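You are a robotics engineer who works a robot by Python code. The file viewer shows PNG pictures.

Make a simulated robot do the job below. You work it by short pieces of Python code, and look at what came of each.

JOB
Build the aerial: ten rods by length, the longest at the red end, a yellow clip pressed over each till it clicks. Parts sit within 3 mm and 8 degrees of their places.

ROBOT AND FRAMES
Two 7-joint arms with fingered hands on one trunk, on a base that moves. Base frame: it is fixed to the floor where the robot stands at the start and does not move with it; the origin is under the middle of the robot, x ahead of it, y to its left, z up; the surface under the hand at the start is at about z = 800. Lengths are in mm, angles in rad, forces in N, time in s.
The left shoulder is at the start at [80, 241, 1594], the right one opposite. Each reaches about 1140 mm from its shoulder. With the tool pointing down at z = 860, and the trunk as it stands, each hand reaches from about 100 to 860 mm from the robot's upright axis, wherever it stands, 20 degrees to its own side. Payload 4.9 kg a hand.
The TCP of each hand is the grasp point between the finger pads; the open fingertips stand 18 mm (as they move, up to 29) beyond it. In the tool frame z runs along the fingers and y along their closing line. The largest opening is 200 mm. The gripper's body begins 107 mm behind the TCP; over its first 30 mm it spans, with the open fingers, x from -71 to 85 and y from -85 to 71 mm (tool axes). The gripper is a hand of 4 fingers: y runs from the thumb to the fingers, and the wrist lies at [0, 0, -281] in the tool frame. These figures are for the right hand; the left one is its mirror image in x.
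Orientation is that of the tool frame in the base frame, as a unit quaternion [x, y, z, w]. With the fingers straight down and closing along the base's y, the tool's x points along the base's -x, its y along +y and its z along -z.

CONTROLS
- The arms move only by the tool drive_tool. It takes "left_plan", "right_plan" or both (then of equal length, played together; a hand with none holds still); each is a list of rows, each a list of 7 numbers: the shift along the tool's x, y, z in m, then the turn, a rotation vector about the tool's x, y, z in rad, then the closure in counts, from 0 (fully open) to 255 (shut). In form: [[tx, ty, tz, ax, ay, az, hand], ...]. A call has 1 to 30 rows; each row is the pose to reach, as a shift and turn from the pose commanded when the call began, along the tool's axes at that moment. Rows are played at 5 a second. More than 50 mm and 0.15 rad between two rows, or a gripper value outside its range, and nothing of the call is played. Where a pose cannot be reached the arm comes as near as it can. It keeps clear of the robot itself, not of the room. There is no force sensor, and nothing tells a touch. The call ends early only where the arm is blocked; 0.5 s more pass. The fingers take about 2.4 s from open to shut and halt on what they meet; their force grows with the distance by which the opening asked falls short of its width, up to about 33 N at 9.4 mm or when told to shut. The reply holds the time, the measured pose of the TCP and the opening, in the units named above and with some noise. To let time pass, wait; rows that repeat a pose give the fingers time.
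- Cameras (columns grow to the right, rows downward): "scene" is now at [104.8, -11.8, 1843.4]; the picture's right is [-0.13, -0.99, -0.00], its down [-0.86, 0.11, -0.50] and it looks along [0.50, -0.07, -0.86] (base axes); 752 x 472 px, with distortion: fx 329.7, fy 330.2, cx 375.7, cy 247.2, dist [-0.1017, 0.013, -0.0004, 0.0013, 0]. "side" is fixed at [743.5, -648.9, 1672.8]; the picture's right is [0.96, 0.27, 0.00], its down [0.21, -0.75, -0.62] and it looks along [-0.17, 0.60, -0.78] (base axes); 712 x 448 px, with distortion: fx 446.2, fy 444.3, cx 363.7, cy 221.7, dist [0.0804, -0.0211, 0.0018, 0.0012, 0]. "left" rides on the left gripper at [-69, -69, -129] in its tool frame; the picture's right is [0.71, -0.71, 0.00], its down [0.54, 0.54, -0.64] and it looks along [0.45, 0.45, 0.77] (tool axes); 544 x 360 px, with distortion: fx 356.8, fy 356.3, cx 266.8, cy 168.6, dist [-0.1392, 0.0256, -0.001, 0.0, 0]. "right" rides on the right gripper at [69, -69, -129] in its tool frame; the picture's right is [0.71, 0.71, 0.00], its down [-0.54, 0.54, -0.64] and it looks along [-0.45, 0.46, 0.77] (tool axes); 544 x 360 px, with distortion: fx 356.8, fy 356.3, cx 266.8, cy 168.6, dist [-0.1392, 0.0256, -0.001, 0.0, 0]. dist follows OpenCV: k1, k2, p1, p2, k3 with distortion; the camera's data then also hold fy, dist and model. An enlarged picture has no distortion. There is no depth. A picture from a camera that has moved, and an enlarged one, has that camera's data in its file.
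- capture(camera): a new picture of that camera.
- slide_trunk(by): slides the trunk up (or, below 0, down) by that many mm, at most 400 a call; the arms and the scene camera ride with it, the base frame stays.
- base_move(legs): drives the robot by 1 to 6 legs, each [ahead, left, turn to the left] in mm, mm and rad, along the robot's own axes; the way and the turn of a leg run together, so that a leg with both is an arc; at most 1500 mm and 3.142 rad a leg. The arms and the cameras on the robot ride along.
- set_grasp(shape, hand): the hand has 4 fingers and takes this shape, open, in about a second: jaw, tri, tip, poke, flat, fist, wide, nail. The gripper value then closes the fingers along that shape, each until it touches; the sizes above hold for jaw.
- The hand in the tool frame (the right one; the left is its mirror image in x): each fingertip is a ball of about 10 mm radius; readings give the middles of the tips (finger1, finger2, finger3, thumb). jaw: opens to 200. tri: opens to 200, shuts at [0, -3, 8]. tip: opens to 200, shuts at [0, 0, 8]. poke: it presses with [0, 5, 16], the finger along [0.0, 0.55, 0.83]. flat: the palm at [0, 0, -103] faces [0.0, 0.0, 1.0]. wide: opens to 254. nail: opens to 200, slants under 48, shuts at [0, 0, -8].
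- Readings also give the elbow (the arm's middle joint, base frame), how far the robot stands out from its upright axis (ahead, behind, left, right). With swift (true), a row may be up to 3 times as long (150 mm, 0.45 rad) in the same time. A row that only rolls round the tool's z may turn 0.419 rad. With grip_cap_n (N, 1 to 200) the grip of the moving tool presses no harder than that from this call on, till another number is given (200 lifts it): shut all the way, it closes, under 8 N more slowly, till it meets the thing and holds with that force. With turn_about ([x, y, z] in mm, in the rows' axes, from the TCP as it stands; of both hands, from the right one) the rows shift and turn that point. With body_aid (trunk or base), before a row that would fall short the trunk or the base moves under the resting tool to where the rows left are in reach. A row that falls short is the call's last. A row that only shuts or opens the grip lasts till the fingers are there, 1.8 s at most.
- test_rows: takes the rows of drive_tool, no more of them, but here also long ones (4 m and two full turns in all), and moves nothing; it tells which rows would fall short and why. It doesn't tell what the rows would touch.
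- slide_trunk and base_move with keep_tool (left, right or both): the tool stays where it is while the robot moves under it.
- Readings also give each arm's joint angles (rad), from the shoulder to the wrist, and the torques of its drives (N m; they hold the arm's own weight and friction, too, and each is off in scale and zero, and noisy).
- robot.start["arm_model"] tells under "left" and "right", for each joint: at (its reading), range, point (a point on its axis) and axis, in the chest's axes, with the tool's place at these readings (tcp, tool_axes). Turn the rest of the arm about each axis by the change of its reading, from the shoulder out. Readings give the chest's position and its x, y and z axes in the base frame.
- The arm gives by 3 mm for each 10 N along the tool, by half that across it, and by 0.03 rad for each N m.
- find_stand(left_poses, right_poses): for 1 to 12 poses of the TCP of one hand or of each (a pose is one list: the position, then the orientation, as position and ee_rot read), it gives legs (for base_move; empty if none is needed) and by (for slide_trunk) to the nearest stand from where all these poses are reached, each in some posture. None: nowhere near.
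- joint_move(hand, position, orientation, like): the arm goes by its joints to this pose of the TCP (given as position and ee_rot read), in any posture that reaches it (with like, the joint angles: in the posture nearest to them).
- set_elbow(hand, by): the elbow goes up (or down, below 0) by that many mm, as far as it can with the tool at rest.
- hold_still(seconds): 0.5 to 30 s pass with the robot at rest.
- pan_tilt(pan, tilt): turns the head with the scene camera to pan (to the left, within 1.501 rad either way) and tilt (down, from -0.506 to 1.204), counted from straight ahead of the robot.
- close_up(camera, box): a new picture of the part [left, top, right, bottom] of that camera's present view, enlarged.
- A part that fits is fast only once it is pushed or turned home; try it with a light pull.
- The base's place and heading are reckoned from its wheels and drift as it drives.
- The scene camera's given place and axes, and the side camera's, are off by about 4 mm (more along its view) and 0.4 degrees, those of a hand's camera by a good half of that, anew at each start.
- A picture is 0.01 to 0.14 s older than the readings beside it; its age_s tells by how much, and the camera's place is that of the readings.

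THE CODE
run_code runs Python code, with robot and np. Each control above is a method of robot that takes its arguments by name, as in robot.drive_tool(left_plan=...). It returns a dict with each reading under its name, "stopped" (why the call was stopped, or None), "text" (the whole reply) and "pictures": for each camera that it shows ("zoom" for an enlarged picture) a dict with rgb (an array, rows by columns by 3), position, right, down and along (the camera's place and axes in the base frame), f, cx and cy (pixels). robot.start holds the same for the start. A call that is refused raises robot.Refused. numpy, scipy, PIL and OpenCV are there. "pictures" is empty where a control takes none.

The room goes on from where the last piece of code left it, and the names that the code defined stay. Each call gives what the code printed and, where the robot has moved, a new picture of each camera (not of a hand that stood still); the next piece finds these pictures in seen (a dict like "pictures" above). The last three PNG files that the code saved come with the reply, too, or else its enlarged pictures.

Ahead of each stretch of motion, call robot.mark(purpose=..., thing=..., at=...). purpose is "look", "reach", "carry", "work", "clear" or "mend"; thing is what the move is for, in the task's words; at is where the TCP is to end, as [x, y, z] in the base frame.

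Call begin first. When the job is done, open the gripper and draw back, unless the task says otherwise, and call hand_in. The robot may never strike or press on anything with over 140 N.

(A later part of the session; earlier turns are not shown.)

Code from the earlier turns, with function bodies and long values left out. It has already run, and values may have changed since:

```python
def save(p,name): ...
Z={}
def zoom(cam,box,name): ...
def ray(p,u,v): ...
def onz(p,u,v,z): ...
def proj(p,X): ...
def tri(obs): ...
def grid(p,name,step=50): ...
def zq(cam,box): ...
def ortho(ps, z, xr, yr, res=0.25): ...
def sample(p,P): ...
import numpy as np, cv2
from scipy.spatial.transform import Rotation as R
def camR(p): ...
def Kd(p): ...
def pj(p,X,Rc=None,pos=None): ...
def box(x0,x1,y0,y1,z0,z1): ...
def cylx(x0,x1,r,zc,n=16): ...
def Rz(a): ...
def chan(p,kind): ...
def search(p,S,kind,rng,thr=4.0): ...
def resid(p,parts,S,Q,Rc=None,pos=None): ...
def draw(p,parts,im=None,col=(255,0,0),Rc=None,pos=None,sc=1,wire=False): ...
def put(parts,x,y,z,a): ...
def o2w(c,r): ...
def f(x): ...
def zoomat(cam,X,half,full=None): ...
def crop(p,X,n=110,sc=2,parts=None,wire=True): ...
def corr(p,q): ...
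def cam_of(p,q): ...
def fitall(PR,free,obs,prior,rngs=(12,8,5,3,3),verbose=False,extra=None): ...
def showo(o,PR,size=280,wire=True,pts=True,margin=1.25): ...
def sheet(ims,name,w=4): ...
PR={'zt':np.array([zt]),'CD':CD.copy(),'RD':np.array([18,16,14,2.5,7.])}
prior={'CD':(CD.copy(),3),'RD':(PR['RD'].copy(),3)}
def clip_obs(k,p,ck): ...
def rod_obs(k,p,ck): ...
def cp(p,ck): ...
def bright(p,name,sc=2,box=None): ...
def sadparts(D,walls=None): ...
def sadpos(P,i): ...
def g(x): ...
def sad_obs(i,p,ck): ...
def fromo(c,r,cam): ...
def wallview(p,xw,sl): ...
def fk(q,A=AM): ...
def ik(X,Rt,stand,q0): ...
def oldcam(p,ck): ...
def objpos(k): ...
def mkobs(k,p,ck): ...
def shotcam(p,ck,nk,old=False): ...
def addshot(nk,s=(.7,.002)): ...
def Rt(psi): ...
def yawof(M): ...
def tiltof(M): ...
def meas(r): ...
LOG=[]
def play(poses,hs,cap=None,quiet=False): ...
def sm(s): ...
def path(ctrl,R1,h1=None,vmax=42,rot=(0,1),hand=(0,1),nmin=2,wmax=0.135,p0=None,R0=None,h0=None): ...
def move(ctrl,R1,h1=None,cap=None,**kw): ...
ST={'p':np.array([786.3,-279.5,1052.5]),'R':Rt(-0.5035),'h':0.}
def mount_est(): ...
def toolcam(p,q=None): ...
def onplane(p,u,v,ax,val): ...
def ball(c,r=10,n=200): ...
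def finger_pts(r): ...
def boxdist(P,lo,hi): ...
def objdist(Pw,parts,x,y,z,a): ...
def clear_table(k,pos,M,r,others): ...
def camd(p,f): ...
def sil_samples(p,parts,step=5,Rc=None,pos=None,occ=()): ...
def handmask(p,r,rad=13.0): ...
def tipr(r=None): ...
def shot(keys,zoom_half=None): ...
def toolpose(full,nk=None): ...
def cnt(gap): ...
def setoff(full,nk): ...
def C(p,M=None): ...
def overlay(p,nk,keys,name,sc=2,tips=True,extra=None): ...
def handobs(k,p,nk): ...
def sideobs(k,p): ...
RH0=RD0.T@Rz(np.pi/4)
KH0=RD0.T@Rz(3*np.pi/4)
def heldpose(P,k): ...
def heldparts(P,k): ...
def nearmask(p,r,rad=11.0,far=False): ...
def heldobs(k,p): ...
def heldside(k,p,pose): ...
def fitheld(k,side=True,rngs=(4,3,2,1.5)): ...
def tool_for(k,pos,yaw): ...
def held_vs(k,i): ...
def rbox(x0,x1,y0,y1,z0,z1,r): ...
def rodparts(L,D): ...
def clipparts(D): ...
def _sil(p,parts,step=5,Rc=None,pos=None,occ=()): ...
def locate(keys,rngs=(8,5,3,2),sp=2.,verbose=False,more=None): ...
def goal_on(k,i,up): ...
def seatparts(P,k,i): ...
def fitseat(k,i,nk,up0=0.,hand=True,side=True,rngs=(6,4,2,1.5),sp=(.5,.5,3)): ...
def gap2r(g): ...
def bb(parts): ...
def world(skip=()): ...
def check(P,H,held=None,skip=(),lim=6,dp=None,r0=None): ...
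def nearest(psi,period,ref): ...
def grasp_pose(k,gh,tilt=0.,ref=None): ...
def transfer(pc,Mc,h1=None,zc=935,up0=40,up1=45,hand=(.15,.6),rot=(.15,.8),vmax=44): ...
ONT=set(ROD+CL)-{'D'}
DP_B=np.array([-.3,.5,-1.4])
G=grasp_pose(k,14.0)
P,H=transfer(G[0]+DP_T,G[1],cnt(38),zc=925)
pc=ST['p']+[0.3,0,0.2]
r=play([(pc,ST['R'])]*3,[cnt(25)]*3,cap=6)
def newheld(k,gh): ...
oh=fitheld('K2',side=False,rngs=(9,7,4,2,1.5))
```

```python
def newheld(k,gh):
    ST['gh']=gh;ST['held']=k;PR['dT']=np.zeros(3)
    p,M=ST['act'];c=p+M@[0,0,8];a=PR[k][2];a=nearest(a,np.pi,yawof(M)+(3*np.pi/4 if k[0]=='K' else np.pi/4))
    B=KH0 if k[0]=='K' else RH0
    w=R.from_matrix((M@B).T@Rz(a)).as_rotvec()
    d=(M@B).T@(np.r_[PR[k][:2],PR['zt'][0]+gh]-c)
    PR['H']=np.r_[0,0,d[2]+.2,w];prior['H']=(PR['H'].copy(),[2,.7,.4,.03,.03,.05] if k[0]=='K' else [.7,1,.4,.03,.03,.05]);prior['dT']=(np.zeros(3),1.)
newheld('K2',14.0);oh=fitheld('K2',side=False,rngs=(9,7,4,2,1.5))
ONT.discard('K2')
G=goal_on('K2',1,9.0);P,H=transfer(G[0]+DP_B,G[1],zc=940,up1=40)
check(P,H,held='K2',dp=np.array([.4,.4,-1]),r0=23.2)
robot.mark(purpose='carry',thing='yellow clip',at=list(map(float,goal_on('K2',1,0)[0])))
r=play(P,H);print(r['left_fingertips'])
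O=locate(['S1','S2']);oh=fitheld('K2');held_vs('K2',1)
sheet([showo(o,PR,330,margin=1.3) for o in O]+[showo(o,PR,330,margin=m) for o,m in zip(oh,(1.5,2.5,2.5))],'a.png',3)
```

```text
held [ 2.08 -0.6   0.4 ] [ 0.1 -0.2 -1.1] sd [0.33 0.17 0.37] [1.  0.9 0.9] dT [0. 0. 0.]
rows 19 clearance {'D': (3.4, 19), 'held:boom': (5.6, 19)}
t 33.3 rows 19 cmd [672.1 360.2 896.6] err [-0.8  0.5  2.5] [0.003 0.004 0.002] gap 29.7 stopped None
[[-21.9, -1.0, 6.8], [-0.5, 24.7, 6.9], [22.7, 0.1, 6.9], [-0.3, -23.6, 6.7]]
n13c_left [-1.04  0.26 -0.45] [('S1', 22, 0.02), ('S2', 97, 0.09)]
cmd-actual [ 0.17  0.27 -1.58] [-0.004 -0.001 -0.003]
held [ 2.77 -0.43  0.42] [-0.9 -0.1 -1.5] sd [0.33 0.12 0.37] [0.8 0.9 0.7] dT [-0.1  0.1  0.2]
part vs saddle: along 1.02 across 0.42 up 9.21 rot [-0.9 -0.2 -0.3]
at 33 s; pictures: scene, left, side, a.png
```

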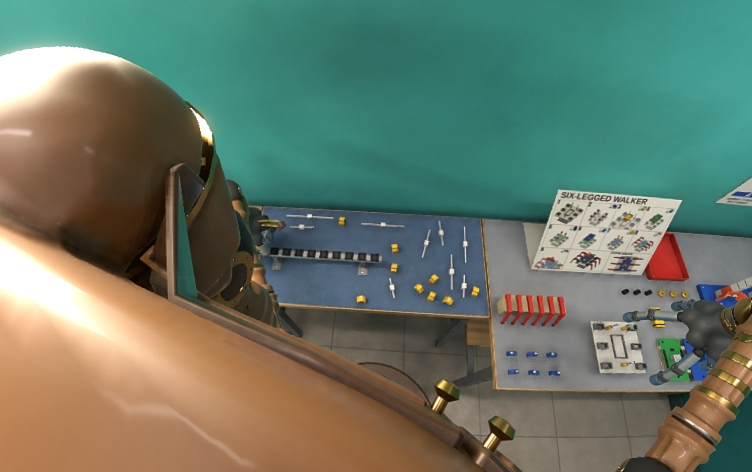

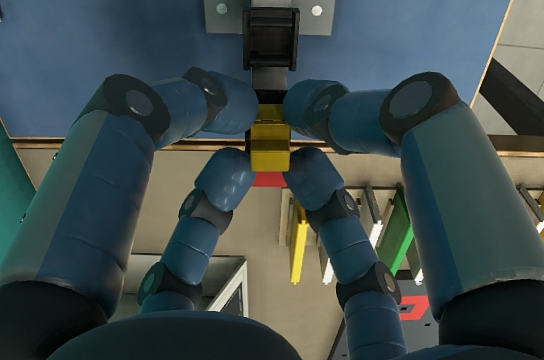

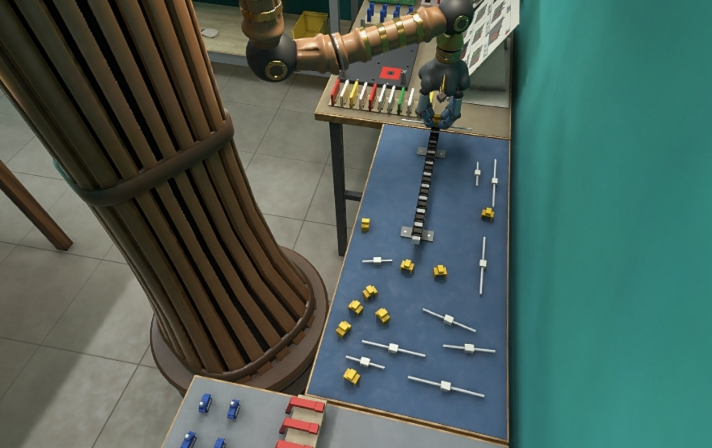

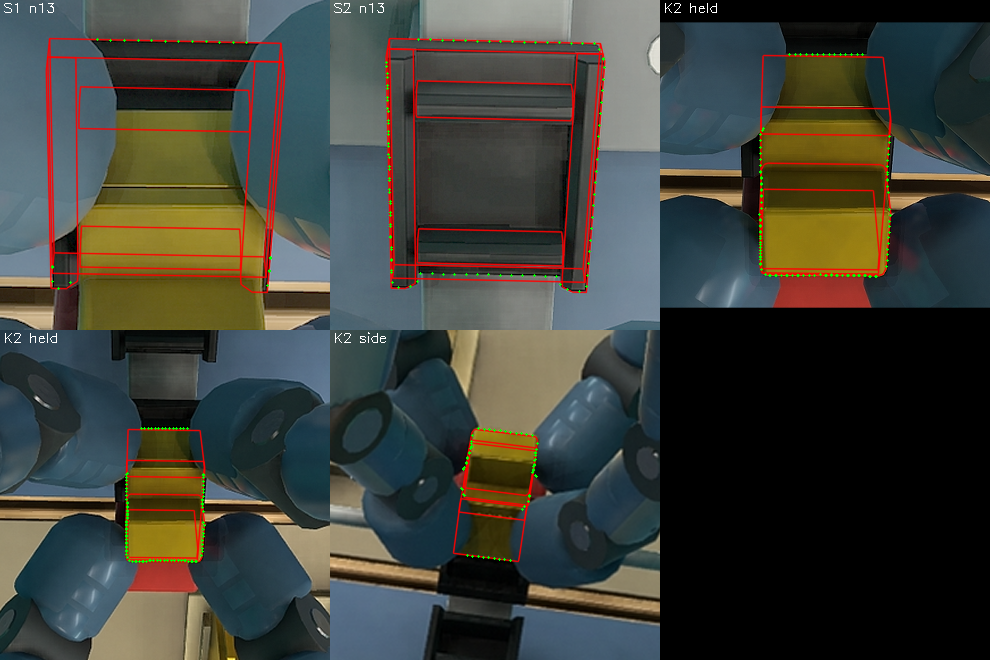

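```python
pc,Mc=C(*goal_on('K2',1,2.0))
r=move([pc+[0,0,4.5],pc],Mc,vmax=4,nmin=3,rot=(0,.5));print(r['left_fingertips'])
O=locate(['S1','S2']);prior['H']=(PR['H'].copy(),[.7,.7,.5,.03,.03,.05]);oh=fitheld('K2');held_vs('K2',1)
sheet([showo(o,PR,450,margin=m) for o,m in zip(oh,(1.5,2.5,2.5))],'a.png',3)
```

```text
t 34.8 rows 3 cmd [673.  359.3 889.4] err [-0.6  0.9  1.4] [ 0.002  0.001 -0.002] gap 29.9 stopped None
[[-22.0, -1.8, 8.1], [-0.5, 24.7, 6.9], [22.7, 0.1, 6.9], [-0.3, -23.3, 7.0]]
n14c_left [-0.92 -0.33 -1.2 ] [('S1', 16, 0.06), ('S2', 87, 0.05)]
cmd-actual [-0.04  0.56 -1.31] [ 0.    -0.001  0.002]
held [ 2.87 -0.52  0.54] [-1.2 -0.6 -2. ] sd [0.32 0.1  0.39] [0.7 0.8 0.6] dT [-0.2  0.   0.1]
part vs saddle: along -0.16 across -0.38 up 1.85 rot [-0.4 -0.3 -0.7]
at 35 s; pictures: scene, left, side, a.png
```

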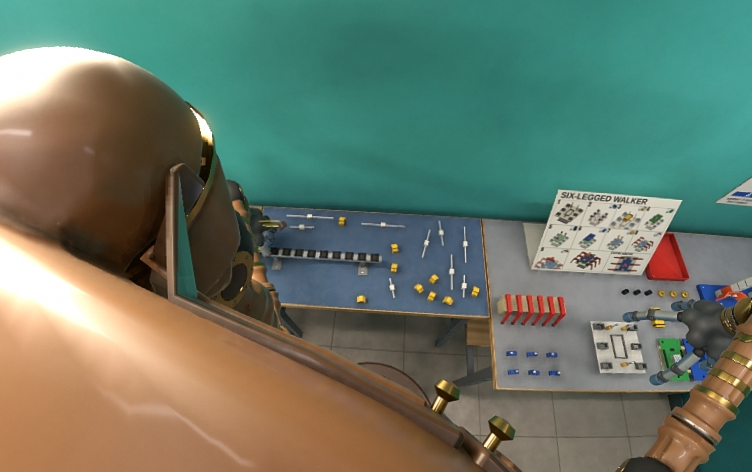

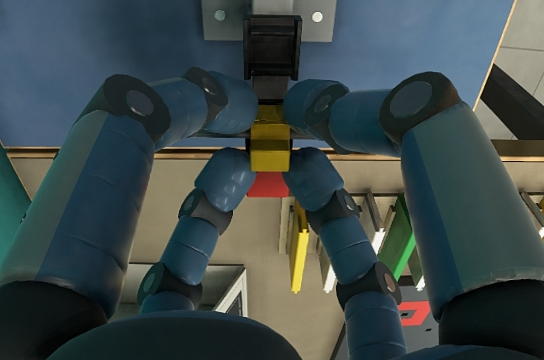

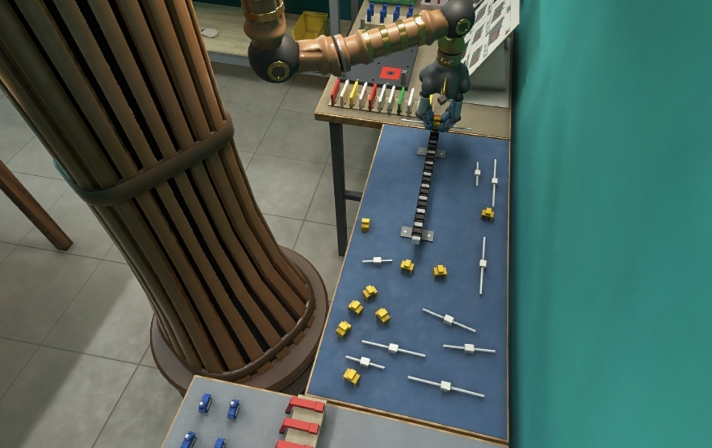

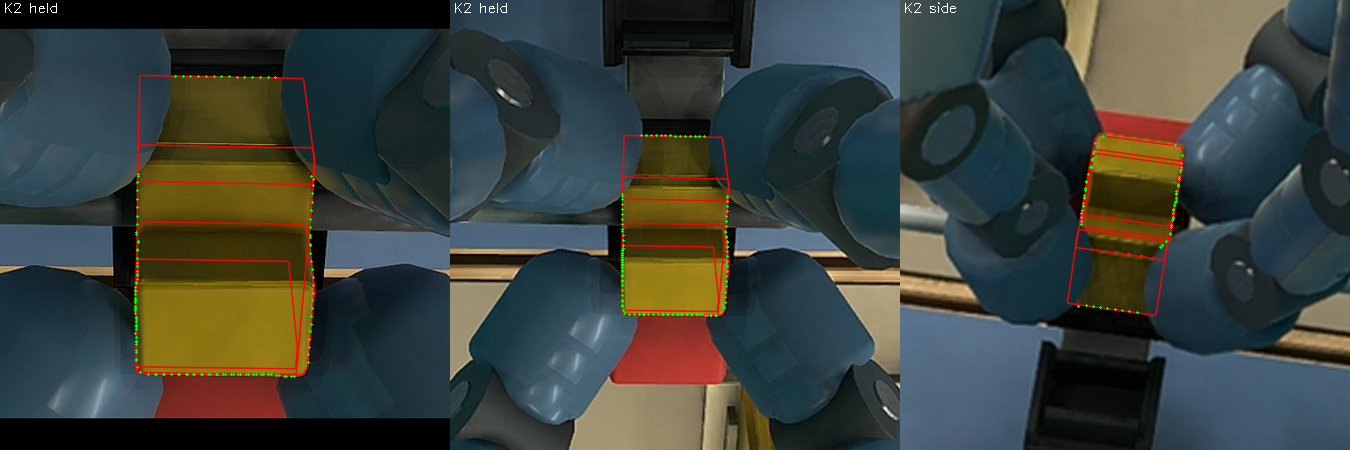

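```python
robot.mark(purpose='work',thing='yellow clip',at=list(map(float,ST['p']+[0,0,-2])))
p0=ST['p'].copy();ST['p0']=p0;z0=ST['act'][0][2]
r=play([(p0+[-.3,0,-1.5],ST['R']),(p0+[-.3,0,-3],ST['R']),(p0+[-.3,0,-5],ST['R'])],[cnt(22)]*3,cap=20);print(r['left_fingertips'],r['left_joint torques'])
O=locate(['S1','S2']);print('tool sank',z0-ST['act'][0][2]);prior['H']=(PR['H'].copy(),[.7,.7,1.5,.03,.03,.05]);oh=fitheld('K2');held_vs('K2',1)
os_=fitseat('K2',1,ST['nk'],sp=(.3,.5,3))
sheet([showo(o,PR,450,margin=m) for o,m in zip(oh,(1.5,2.5,2.5))],'a.png',3)
```

```text
t 35.9 rows 3 cmd [672.7 359.3 884.4] err [-0.5 -1.2  2.3] [-0.001 -0.    -0.002] gap 29.4 stopped None
[[-19.2, 1.1, 6.1], [-2.5, 21.1, 5.6], [20.1, -1.8, 4.4], [0.3, -18.9, 5.6]] [0.98, 5.67, 1.81, 11.35, -0.55, 0.44, 0.06]
n15c_left [-1.05 -1.74 -0.35] [('S1', 3, 0.33), ('S2', 90, 0.07)]
cmd-actual [-0.2   2.75 -2.99] [ 0.001 -0.     0.004]
tool sank 3.328433403712097
held [ 2.92 -0.44  0.96] [-1.4 -0.6 -1.9] sd [0.67 0.13 1.18] [0.9 1.7 0.9] dT [-0.1 -0.  -0. ]
part vs saddle: along -2.31 across -0.10 up -1.06 rot [-0.6 -0.2 -0.8]
seat K2 1 [0.04 0.12 0.93] [0.2 1.3 0.2] sd [0.29 0.29 0.88]
at 36 s; pictures: scene, left, side, a.png
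```

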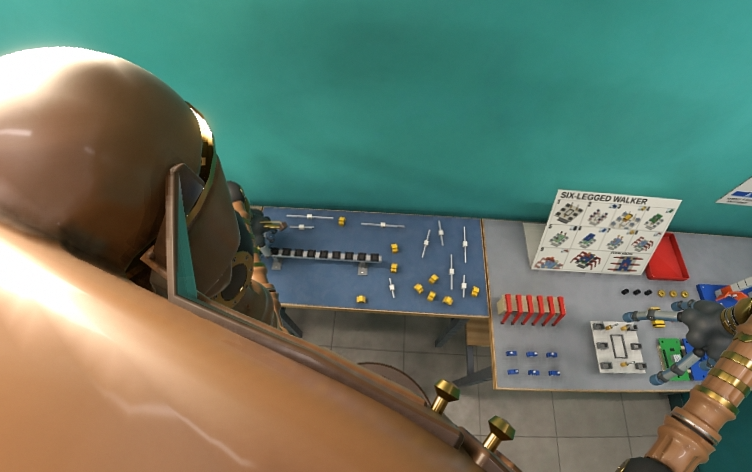

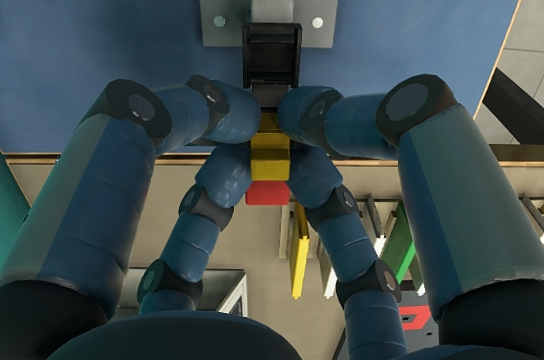

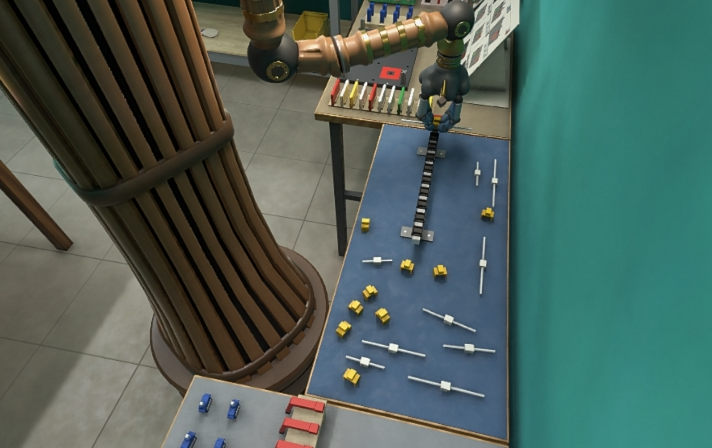

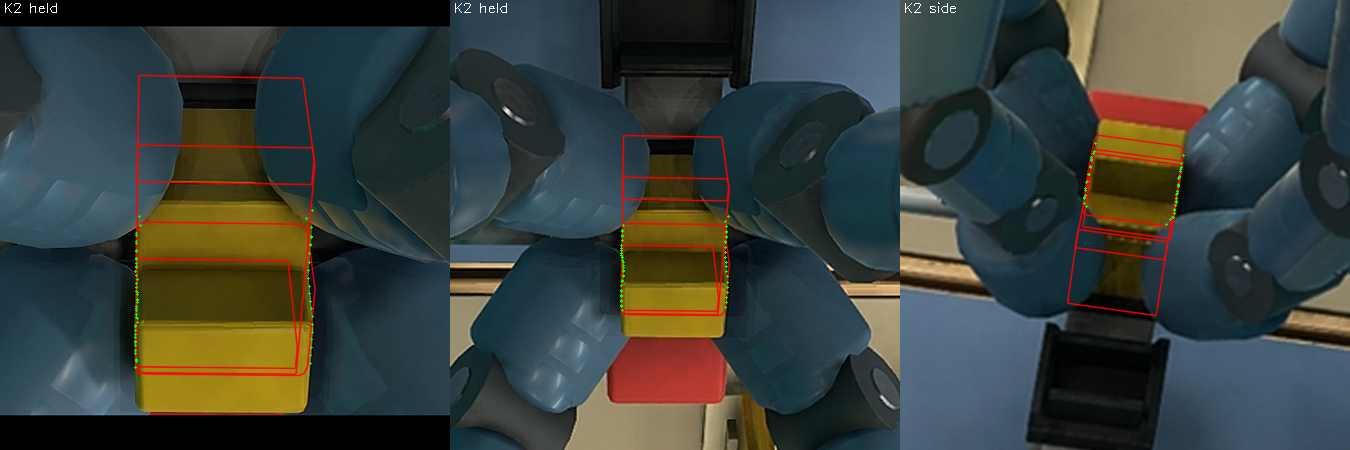

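```python
def jac(q,r):
    p,Rm,pts=fk(q);J=np.zeros((6,7));Mc=np.array(r['chest axes']).T
    for i in range(7):
        dq=np.array(q,float);dq[i]+=1e-5;p2,R2,_=fk(dq)
        J[:3,i]=Mc@(p2-p)/1e-5/1000;J[3:,i]=Mc@R.from_matrix(R2@Rm.T).as_rotvec()/1e-5
    return J
def force(r,ref):
    J=jac(r['left_joint angles'],r);d=np.array(r['left_joint torques'])-np.mean([x['left_joint torques'] for x in ref],0)
    w=1/np.array([1,1,1,.6,.2,.2,.2]);return np.linalg.lstsq(J[:3].T*w[:,None],d*w,rcond=None)[0]
for l in LOG[-9:]: print(l['p'].round(1),l['r']['left_joint torques'],l['r']['left_joint angles'])
print('force on the world',force(r,[LOG[-2]['r'],LOG[-3]['r']]))
sheet([showo(o,PR,600,margin=m) for o,m in zip(os_,(1.4,1.8))],'a.png',2)
```

```text
[674.4 361.9 898.8] [0.31, 6.37, 0.55, 12.21, 0.37, 0.13, -0.08] [0.218, -0.106, 0.836, 1.827, 0.073, -1.768, 0.297]
[672.9 363.  889.7] [-0.15, 6.16, -0.34, 13.31, 0.34, 0.06, 0.01] [0.223, -0.112, 0.84, 1.81, 0.087, -1.742, 0.283]
[672.5 362.  885.3] [-0.95, 5.83, -0.63, 10.97, 0.42, -0.14, -0.02] [0.223, -0.115, 0.836, 1.805, 0.091, -1.733, 0.286]
[672.5 362.  886.1] [0.02, 6.82, 0.74, 12.25, 0.27, 0.0, -0.03] [0.223, -0.117, 0.834, 1.803, 0.091, -1.731, 0.286]
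[813.  -65.9 822.8] [-0.37, 18.37, -1.31, 12.41, 0.37, 0.14, -0.09] [-0.108, 0.131, 0.291, 1.426, -0.04, -1.548, 1.272]
[813.3 -65.9 823. ] [0.02, 18.91, -1.51, 12.39, 0.28, 0.01, -0.1] [-0.108, 0.131, 0.291, 1.426, -0.04, -1.548, 1.271]
[672.1 360.2 896.6] [-0.57, 7.21, -0.06, 12.7, 0.3, 0.15, 0.05] [0.236, -0.126, 0.815, 1.838, 0.093, -1.751, 0.34]
[673.  359.3 889.4] [-0.52, 6.57, -0.29, 11.68, 0.78, -0.28, 0.02] [0.236, -0.112, 0.819, 1.812, 0.082, -1.751, 0.333]
[672.7 359.3 884.4] [0.98, 5.67, 1.81, 11.35, -0.55, 0.44, 0.06] [0.236, -0.113, 0.815, 1.803, 0.086, -1.74, 0.335]
force on the world [-0.367  4.256 -2.629]
at 36 s; pictures: a.png
```

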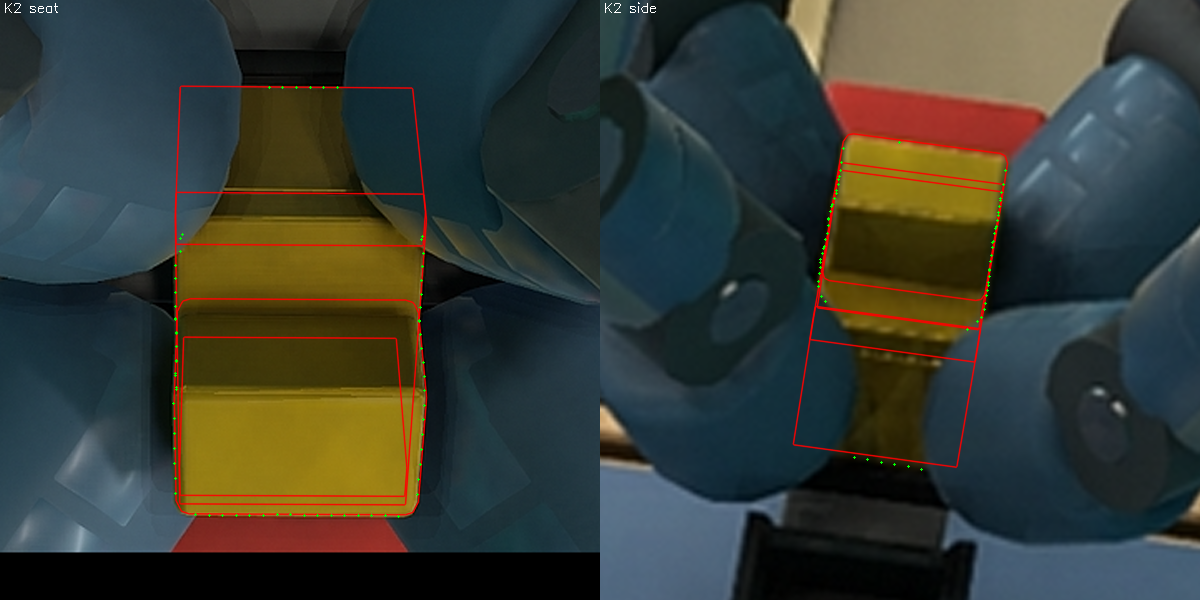

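```python
REF=[LOG[-2]['r'],LOG[-3]['r']]
p1=ST['p'].copy();z1=ST['act'][0][2]
r=play([(p1+[0,-1.5,-2],ST['R']),(p1+[0,-2,-4],ST['R']),(p1+[0,-2,-6.5],ST['R'])],[cnt(22)]*3);print(r['left_fingertips'],'F',force(r,REF))
O=locate(['S1','S2']);print('tool sank',z1-ST['act'][0][2])
os_=fitseat('K2',1,ST['nk'],sp=(.3,.5,3))
sheet([showo(o,PR,600,margin=m) for o,m in zip(os_,(1.4,1.8))],'a.png',2)
```

```text
t 37.0 rows 3 cmd [672.7 357.3 877.9] err [-0.4 -0.1  8.4] [ 0.008 -0.006 -0.001] gap 29.5 stopped None
[[-19.2, 1.1, 6.1], [-2.1, 19.6, 5.6], [20.1, -1.8, 4.4], [0.3, -18.9, 5.6]] F [ -2.741  -1.48  -14.097]
n16c_left [-0.98 -0.6  -0.95] [('S1', 2, 0.04), ('S2', 80, 0.07)]
cmd-actual [-0.45  1.12 -7.65] [-0.006  0.006  0.004]
tool sank 1.8385099021020324
seat K2 1 [ 0.    0.14 -0.73] [-0.1  0.9  0.6] sd [0.29 0.29 0.79]
at 37 s; pictures: scene, side, a.png
```

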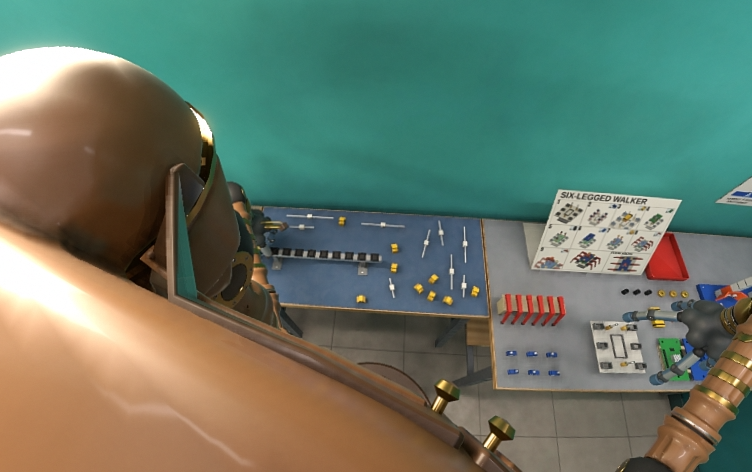

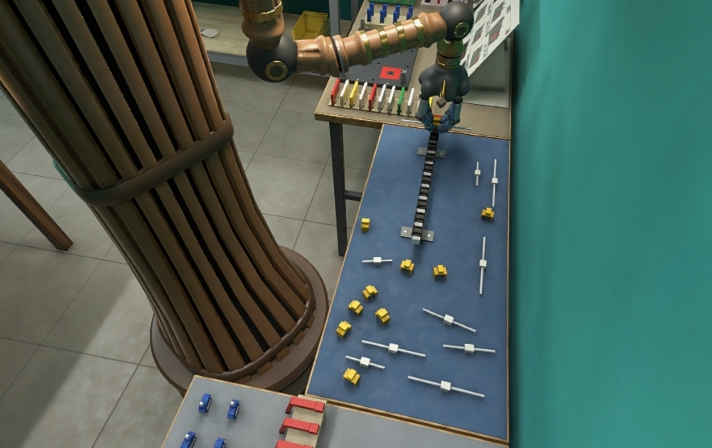

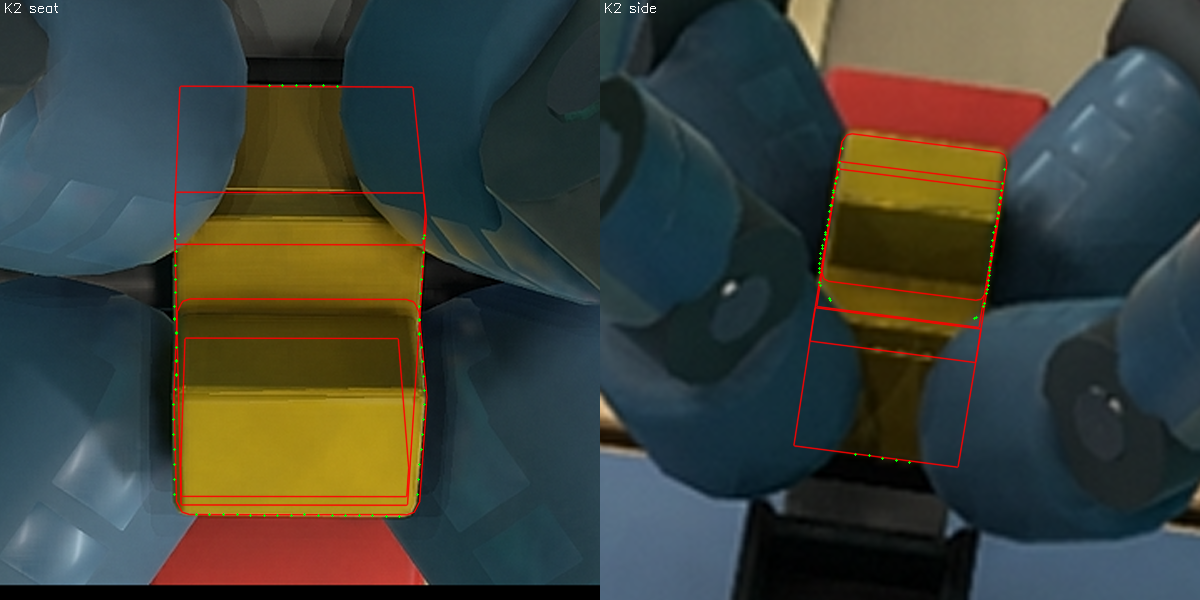

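```python
p2=ST['p'].copy();z2=ST['act'][0][2]
r=play([(p2+[0,-.3,5],ST['R']),(p2+[0,-.6,9.3],ST['R'])],[cnt(22)]*2);print(r['left_fingertips'],'F',force(r,REF))
O=locate(['S1','S2']);print('tool rose',ST['act'][0][2]-z2)
os_=fitseat('K2',1,ST['nk'],sp=(.3,.5,3))
sheet([showo(o,PR,600,margin=m) for o,m in zip(os_,(1.4,1.8))],'a.png',2)
```

```text
t 37.7 rows 2 cmd [672.7 356.7 887.2] err [0.1 0.4 0.3] [ 0.001 -0.001 -0.001] gap 28.5 stopped None
[[-17.0, -0.8, 4.7], [-0.9, 20.3, 5.8], [21.0, -0.8, 6.3], [0.3, -17.0, 4.0]] F [-2.872  1.844  0.939]
n17c_left [-0.09  0.03 -0.16] [('S1', 1, 0.16), ('S2', 88, 0.05)]
cmd-actual [-0.74  1.92 -0.79] [0.001 0.002 0.003]
tool rose 2.4476182120185968
seat K2 1 [0.02 0.37 1.85] [-0.3  1.7  0.1] sd [0.29 0.3  1.01]
at 38 s; pictures: scene, side, a.png
```

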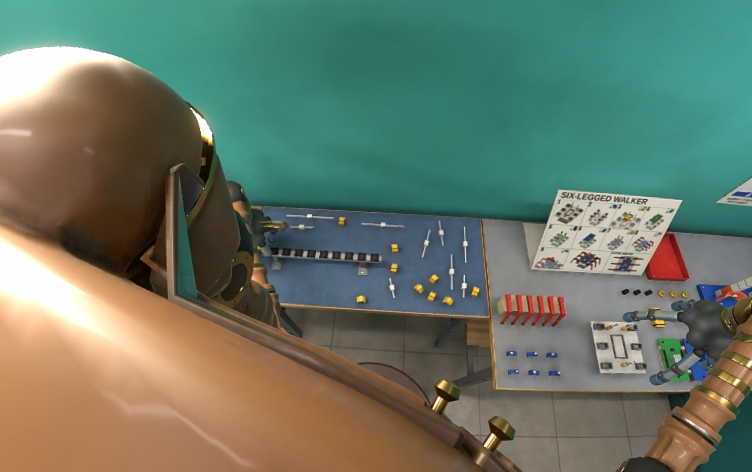

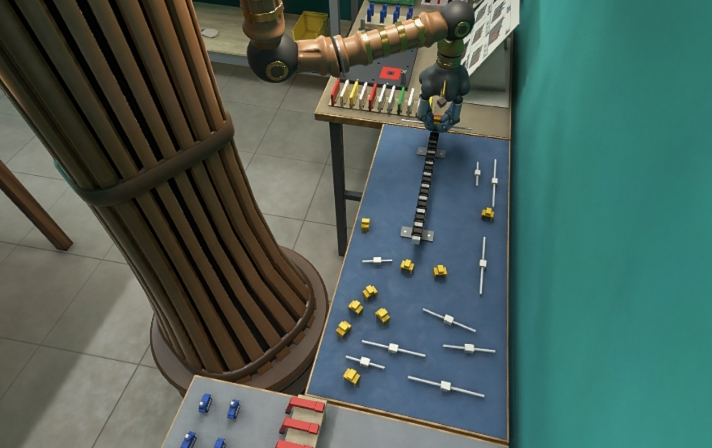

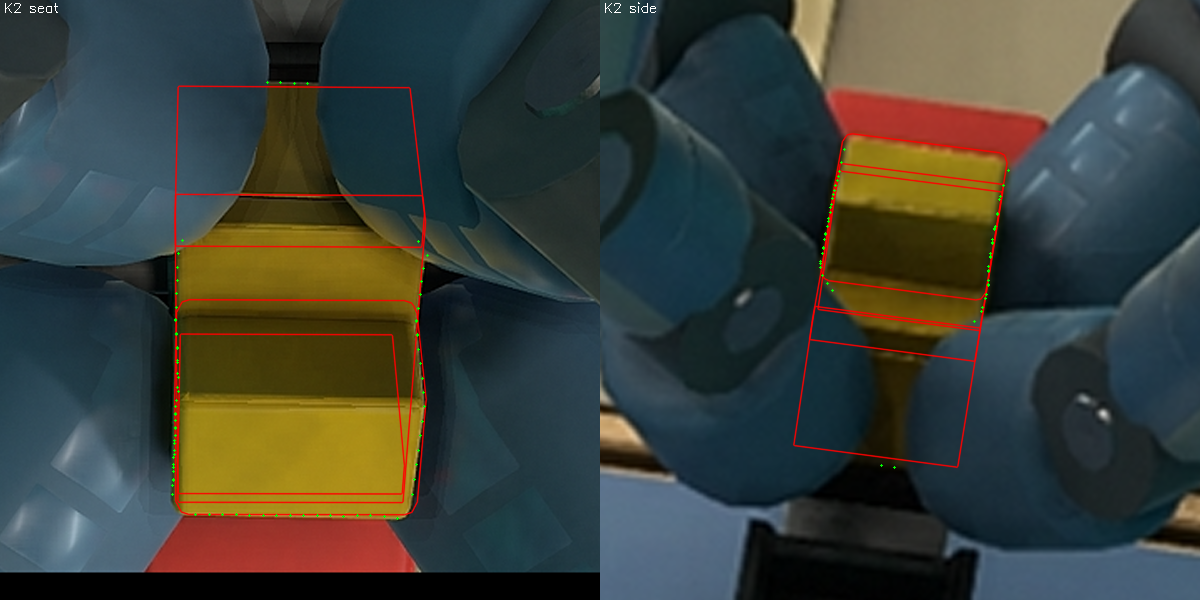

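```python
robot.mark(purpose='mend',thing='yellow clip',at=list(map(float,sadpos(PR,1)[0]+[0,0,34])))
ST['dp']=np.array([0,.5,-1.3]);c,a=sadpos(PR,1)
Mg=Rt(a-3*np.pi/4);pc=c+[0,0,34.5]+ST['dp'];p3=ST['p'].copy()
r=play([(p3+[0,0,-.5],ST['R'])]*2+[(p3+[0,2,4],ST['R']),(pc+[0,-1,-4],ST['dR']@Mg),(pc,ST['dR']@Mg)],[cnt(39)]*5);print(r['left_fingertips'],'F',force(r,REF))
O=locate(['S1','S2'])
os_=fitseat('K2',1,ST['nk'],sp=(.3,.5,3));print('tool vs saddle',Rz(a).T@(ST['act'][0]-c))
sheet([showo(o,PR,600,margin=m) for o,m in zip(os_,(1.6,1.8))],'a.png',2)
```

```text
t 39.8 rows 5 cmd [672.9 362.3 900.6] err [0.4 0.7 1.6] [ 0.004 -0.001  0.003] gap 39.3 stopped None
[[-28.9, -0.4, 7.9], [0.1, 29.1, 7.4], [29.7, -0.2, 8.1], [0.2, -29.1, 7.5]] F [-0.299  1.318  0.914]
n18c_left [-1.21 -0.86 -0.65] [('S1', 51, 0.09), ('S2', 103, 0.09)]
cmd-actual [-0.02  1.4  -0.44] [-0.004  0.003 -0.   ]
seat K2 1 [0.   0.12 0.31] [-0.   0.9  1.7] sd [0.26 0.21 0.55]
tool vs saddle [-0.899  0.039 33.639]
at 40 s; pictures: scene, left, side, a.png
```

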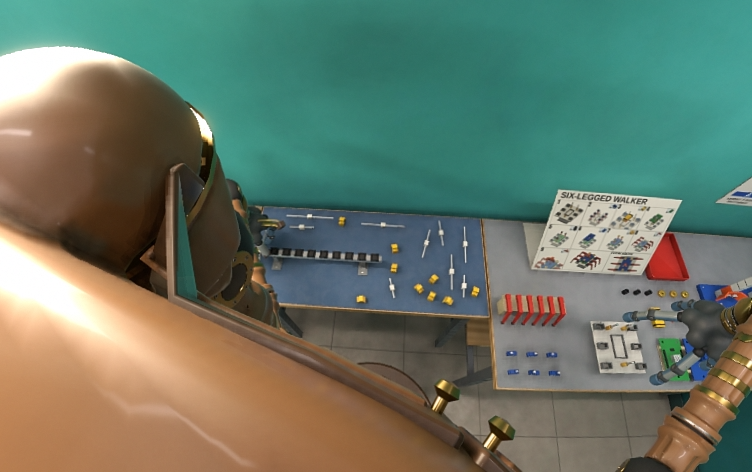

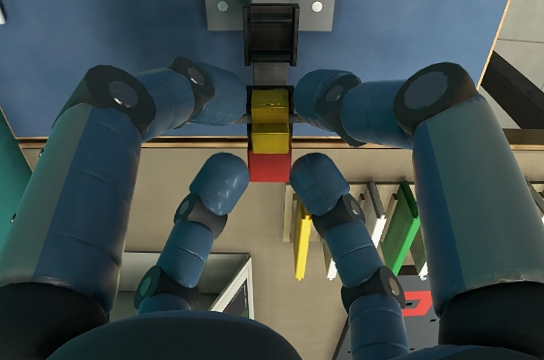

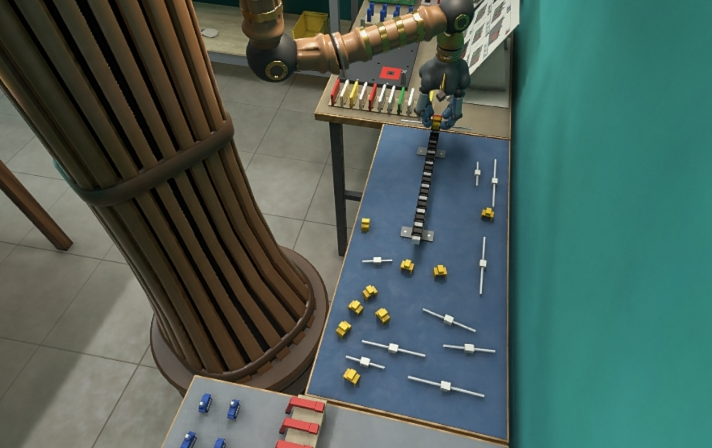

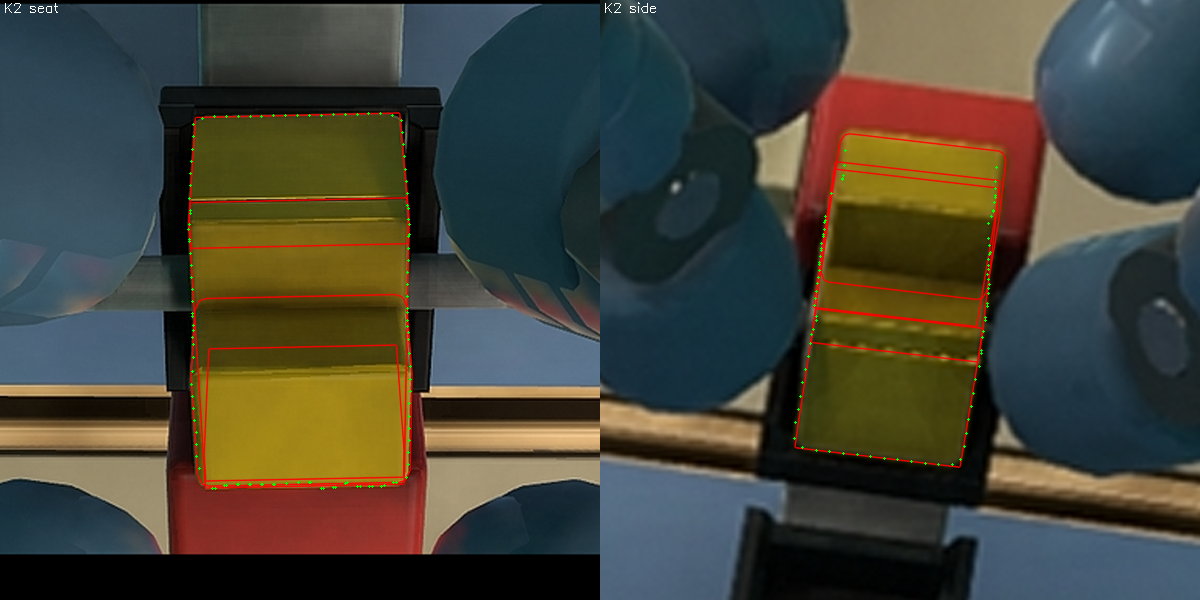

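```python
pc=ST['p']+[0,.4,-.2]
r=play([(pc,ST['R'])]*3,[cnt(17.5)]*3,cap=5);print(r['left_fingertips'],'F',force(r,REF))
O=locate(['S1','S2'])
os_=fitseat('K2',1,ST['nk'],sp=(.3,.5,3));print('tool vs saddle',Rz(a).T@(ST['act'][0]-c))
sheet([showo(o,PR,600,margin=m) for o,m in zip(os_,(1.6,1.8))],'a.png',2)
```

```text
t 41.5 rows 3 cmd [672.9 362.7 900.4] err [0.2 0.5 1.8] [ 0.004 -0.001  0.003] gap 19.3 stopped None
[[-18.2, 0.0, 7.2], [0.3, 17.8, 7.9], [19.1, 0.0, 7.4], [-0.8, -17.8, 7.6]] F [-0.107  1.001 -0.776]
n19c_left [-1.13 -0.84 -0.7 ] [('S1', 24, 0.02), ('S2', 110, 0.09)]
cmd-actual [ 0.15  1.66 -0.77] [-0.004  0.003 -0.   ]
seat K2 1 [-0.04  0.08  0.42] [-0.9  0.5 -0.2] sd [0.26 0.38 0.76]
tool vs saddle [-0.749  0.199 33.766]
at 42 s; pictures: scene, left, side, a.png
```

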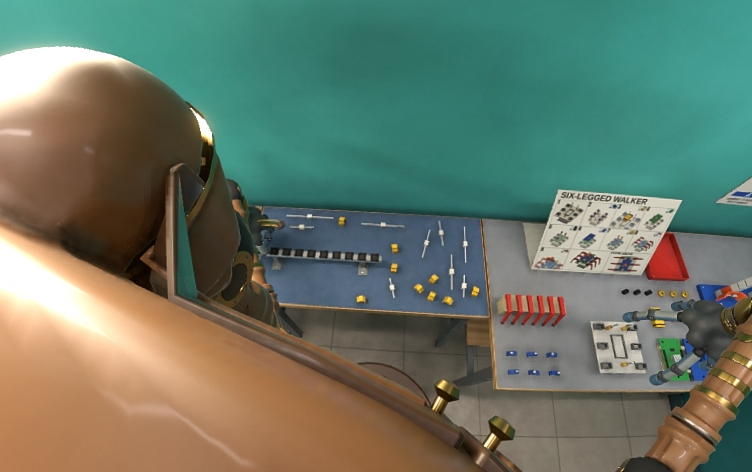

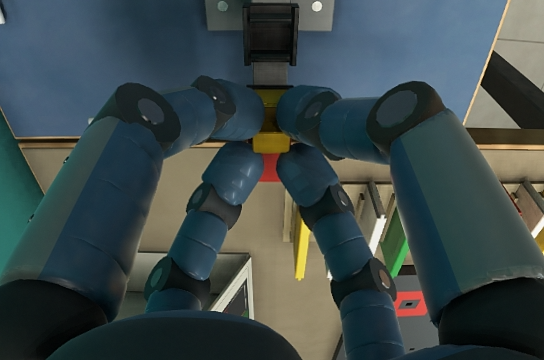

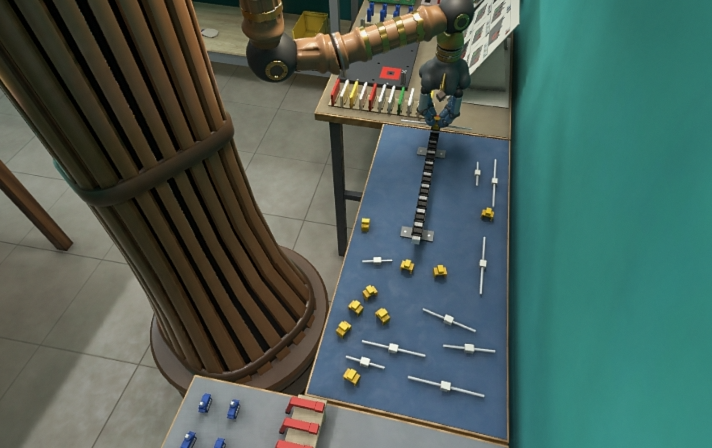

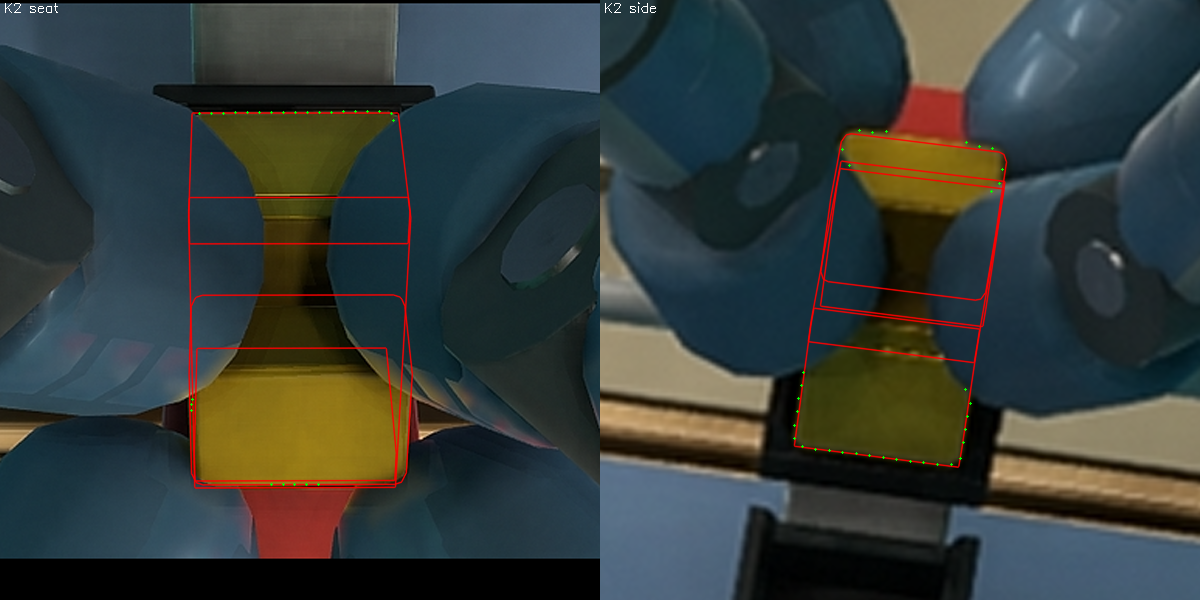

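```python
PR['K2_t']=PR['K2'].copy()
ST['gh']=26.0;ST['held']='K2'
def held_from(k,X,W):
    p,M=ST['act'];B=KH0 if k[0]=='K' else RH0
    w=R.from_matrix((M@B).T@W).as_rotvec();d=(M@B).T@(X+W@[0,0,ST['gh']]-(p+M@[0,0,8]))
    PR['H']=np.r_[d,w];prior['H']=(PR['H'].copy(),[1,.7,.4,.03,.03,.05]);PR['dT']=np.zeros(3)
held_from('K2',c,Rz(a));print(PR['H'])
r=move([ST['p']+[0,0,15]],ST['R'],vmax=8,nmin=3);print(r['left_fingertips'],'F',force(r,REF))
O=locate(['S1','S2']);oh=fitheld('K2',rngs=(9,6,3,2));held_vs('K2',1)
sheet([showo(o,PR,450,margin=m) for o,m in zip(oh,(1.5,2.5,2.5))],'a.png',3)
```

```text
[ 0.717 -0.19   0.231  0.001  0.004 -0.003]
t 42.4 rows 3 cmd [672.9 362.7 915.4] err [-0.5 -0.9  0.2] [ 0.004 -0.001  0.003] gap 19.3 stopped None
[[-18.2, 0.0, 7.2], [0.3, 17.8, 7.9], [19.1, 0.0, 7.4], [-0.8, -17.8, 7.6]] F [-0.405  1.313 -1.06 ]
n20c_left [-0.89 -0.74  0.03] [('S1', 37, 0.04), ('S2', 120, 0.09)]
cmd-actual [ 0.41  1.86 -0.81] [-0.004  0.003  0.   ]
held [0.82 0.23 0.2 ] [-0.2  0.4 -0.1] sd [0.4  0.21 0.37] [1.1 1.  1.2] dT [-0.   0.2  0.2]
part vs saddle: along -0.13 across 0.53 up 15.02 rot [-0.3  0.1  0.1]
at 42 s; pictures: scene, left, side, a.png
```

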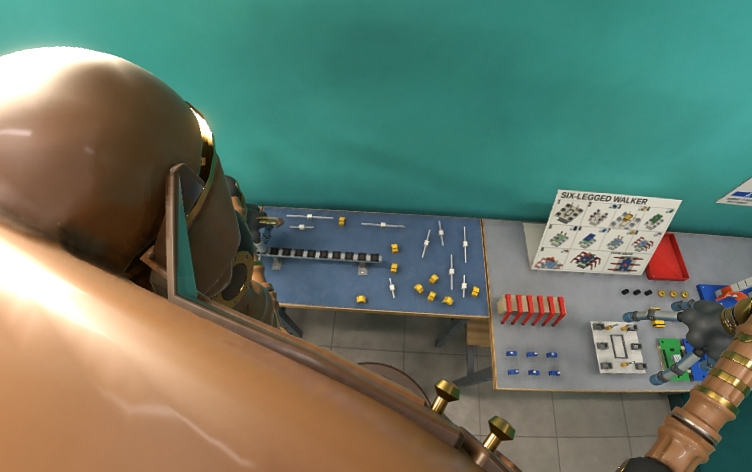

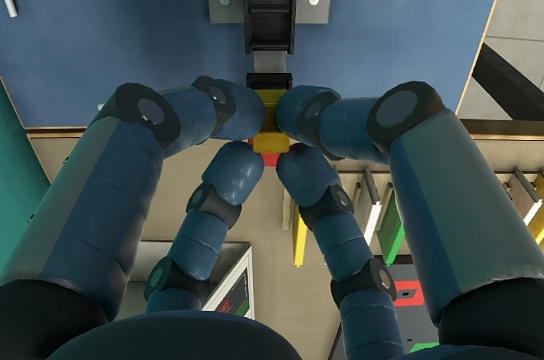

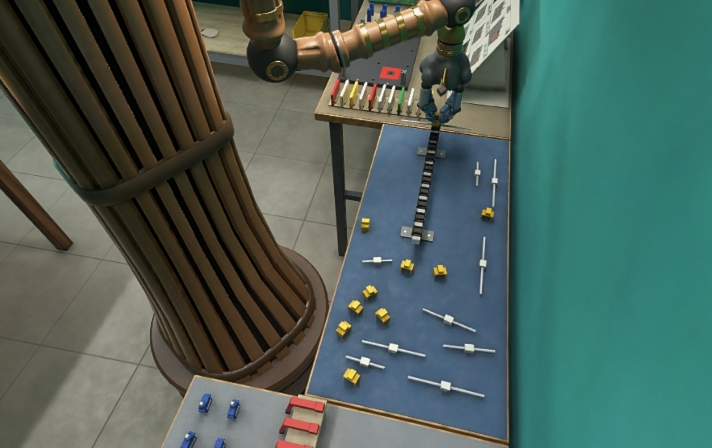

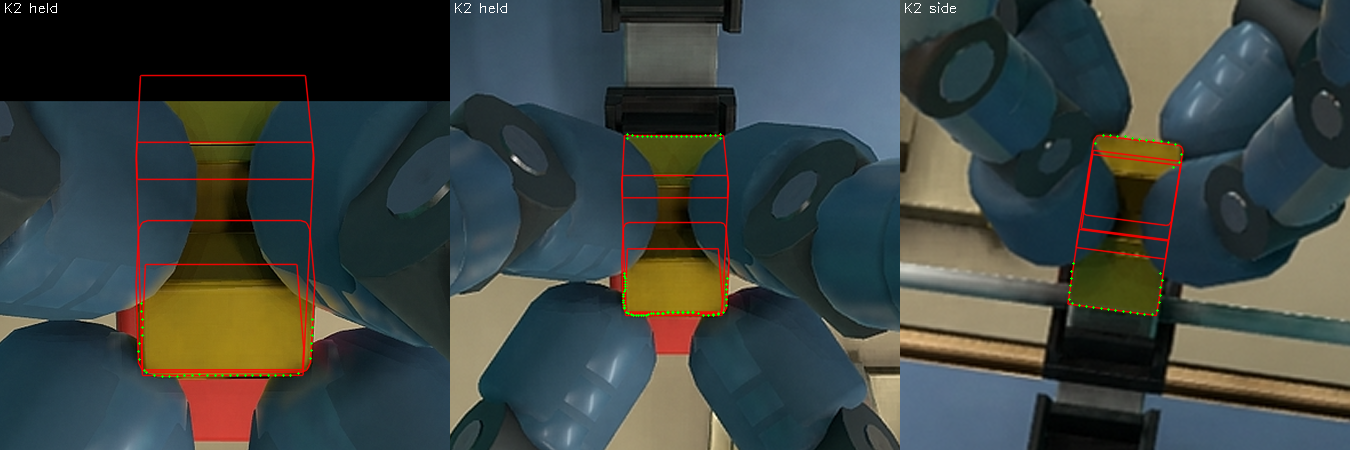

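```python
robot.mark(purpose='work',thing='yellow clip',at=list(map(float,goal_on('K2',1,0)[0])))
pc,Mc=C(*goal_on('K2',1,0.));ST['home']=pc.copy();Mk=ST['R']
r=play([(pc+[0,0,z],Mk) for z in (10,5,2,-1,-4,-7,-10,-10)],[ST['h']]*8);print(r['left_fingertips'],'F',force(r,REF))
O=locate(['S1','S2'])
os_=fitseat('K2',1,ST['nk'],sp=(.3,.5,3));print('tool vs saddle',Rz(a).T@(ST['act'][0]-c))
sheet([showo(o,PR,600,margin=m) for o,m in zip(os_,(1.6,1.8))],'a.png',2)
```

```text
t 44.1 rows 8 cmd [673.6 362.8 890.4] err [-0.5  0.9  8.2] [ 0.006 -0.006  0.003] gap 20.1 stopped None
[[-18.2, 0.0, 7.2], [0.4, 17.7, 7.7], [19.1, 0.0, 7.4], [-0.8, -17.8, 7.6]] F [  1.518   0.349 -20.048]
n21c_left [-0.19 -0.78 -0.81] [('S1', 23, 0.05), ('S2', 112, 0.08)]
cmd-actual [ 0.4   1.45 -8.81] [-0.006  0.008  0.   ]
seat K2 1 [-0.01  0.08 -0.52] [-0.5 -0.1 -0. ] sd [0.26 0.39 0.73]
tool vs saddle [-0.457 -0.29  31.793]
at 44 s; pictures: scene, left, side, a.png
```

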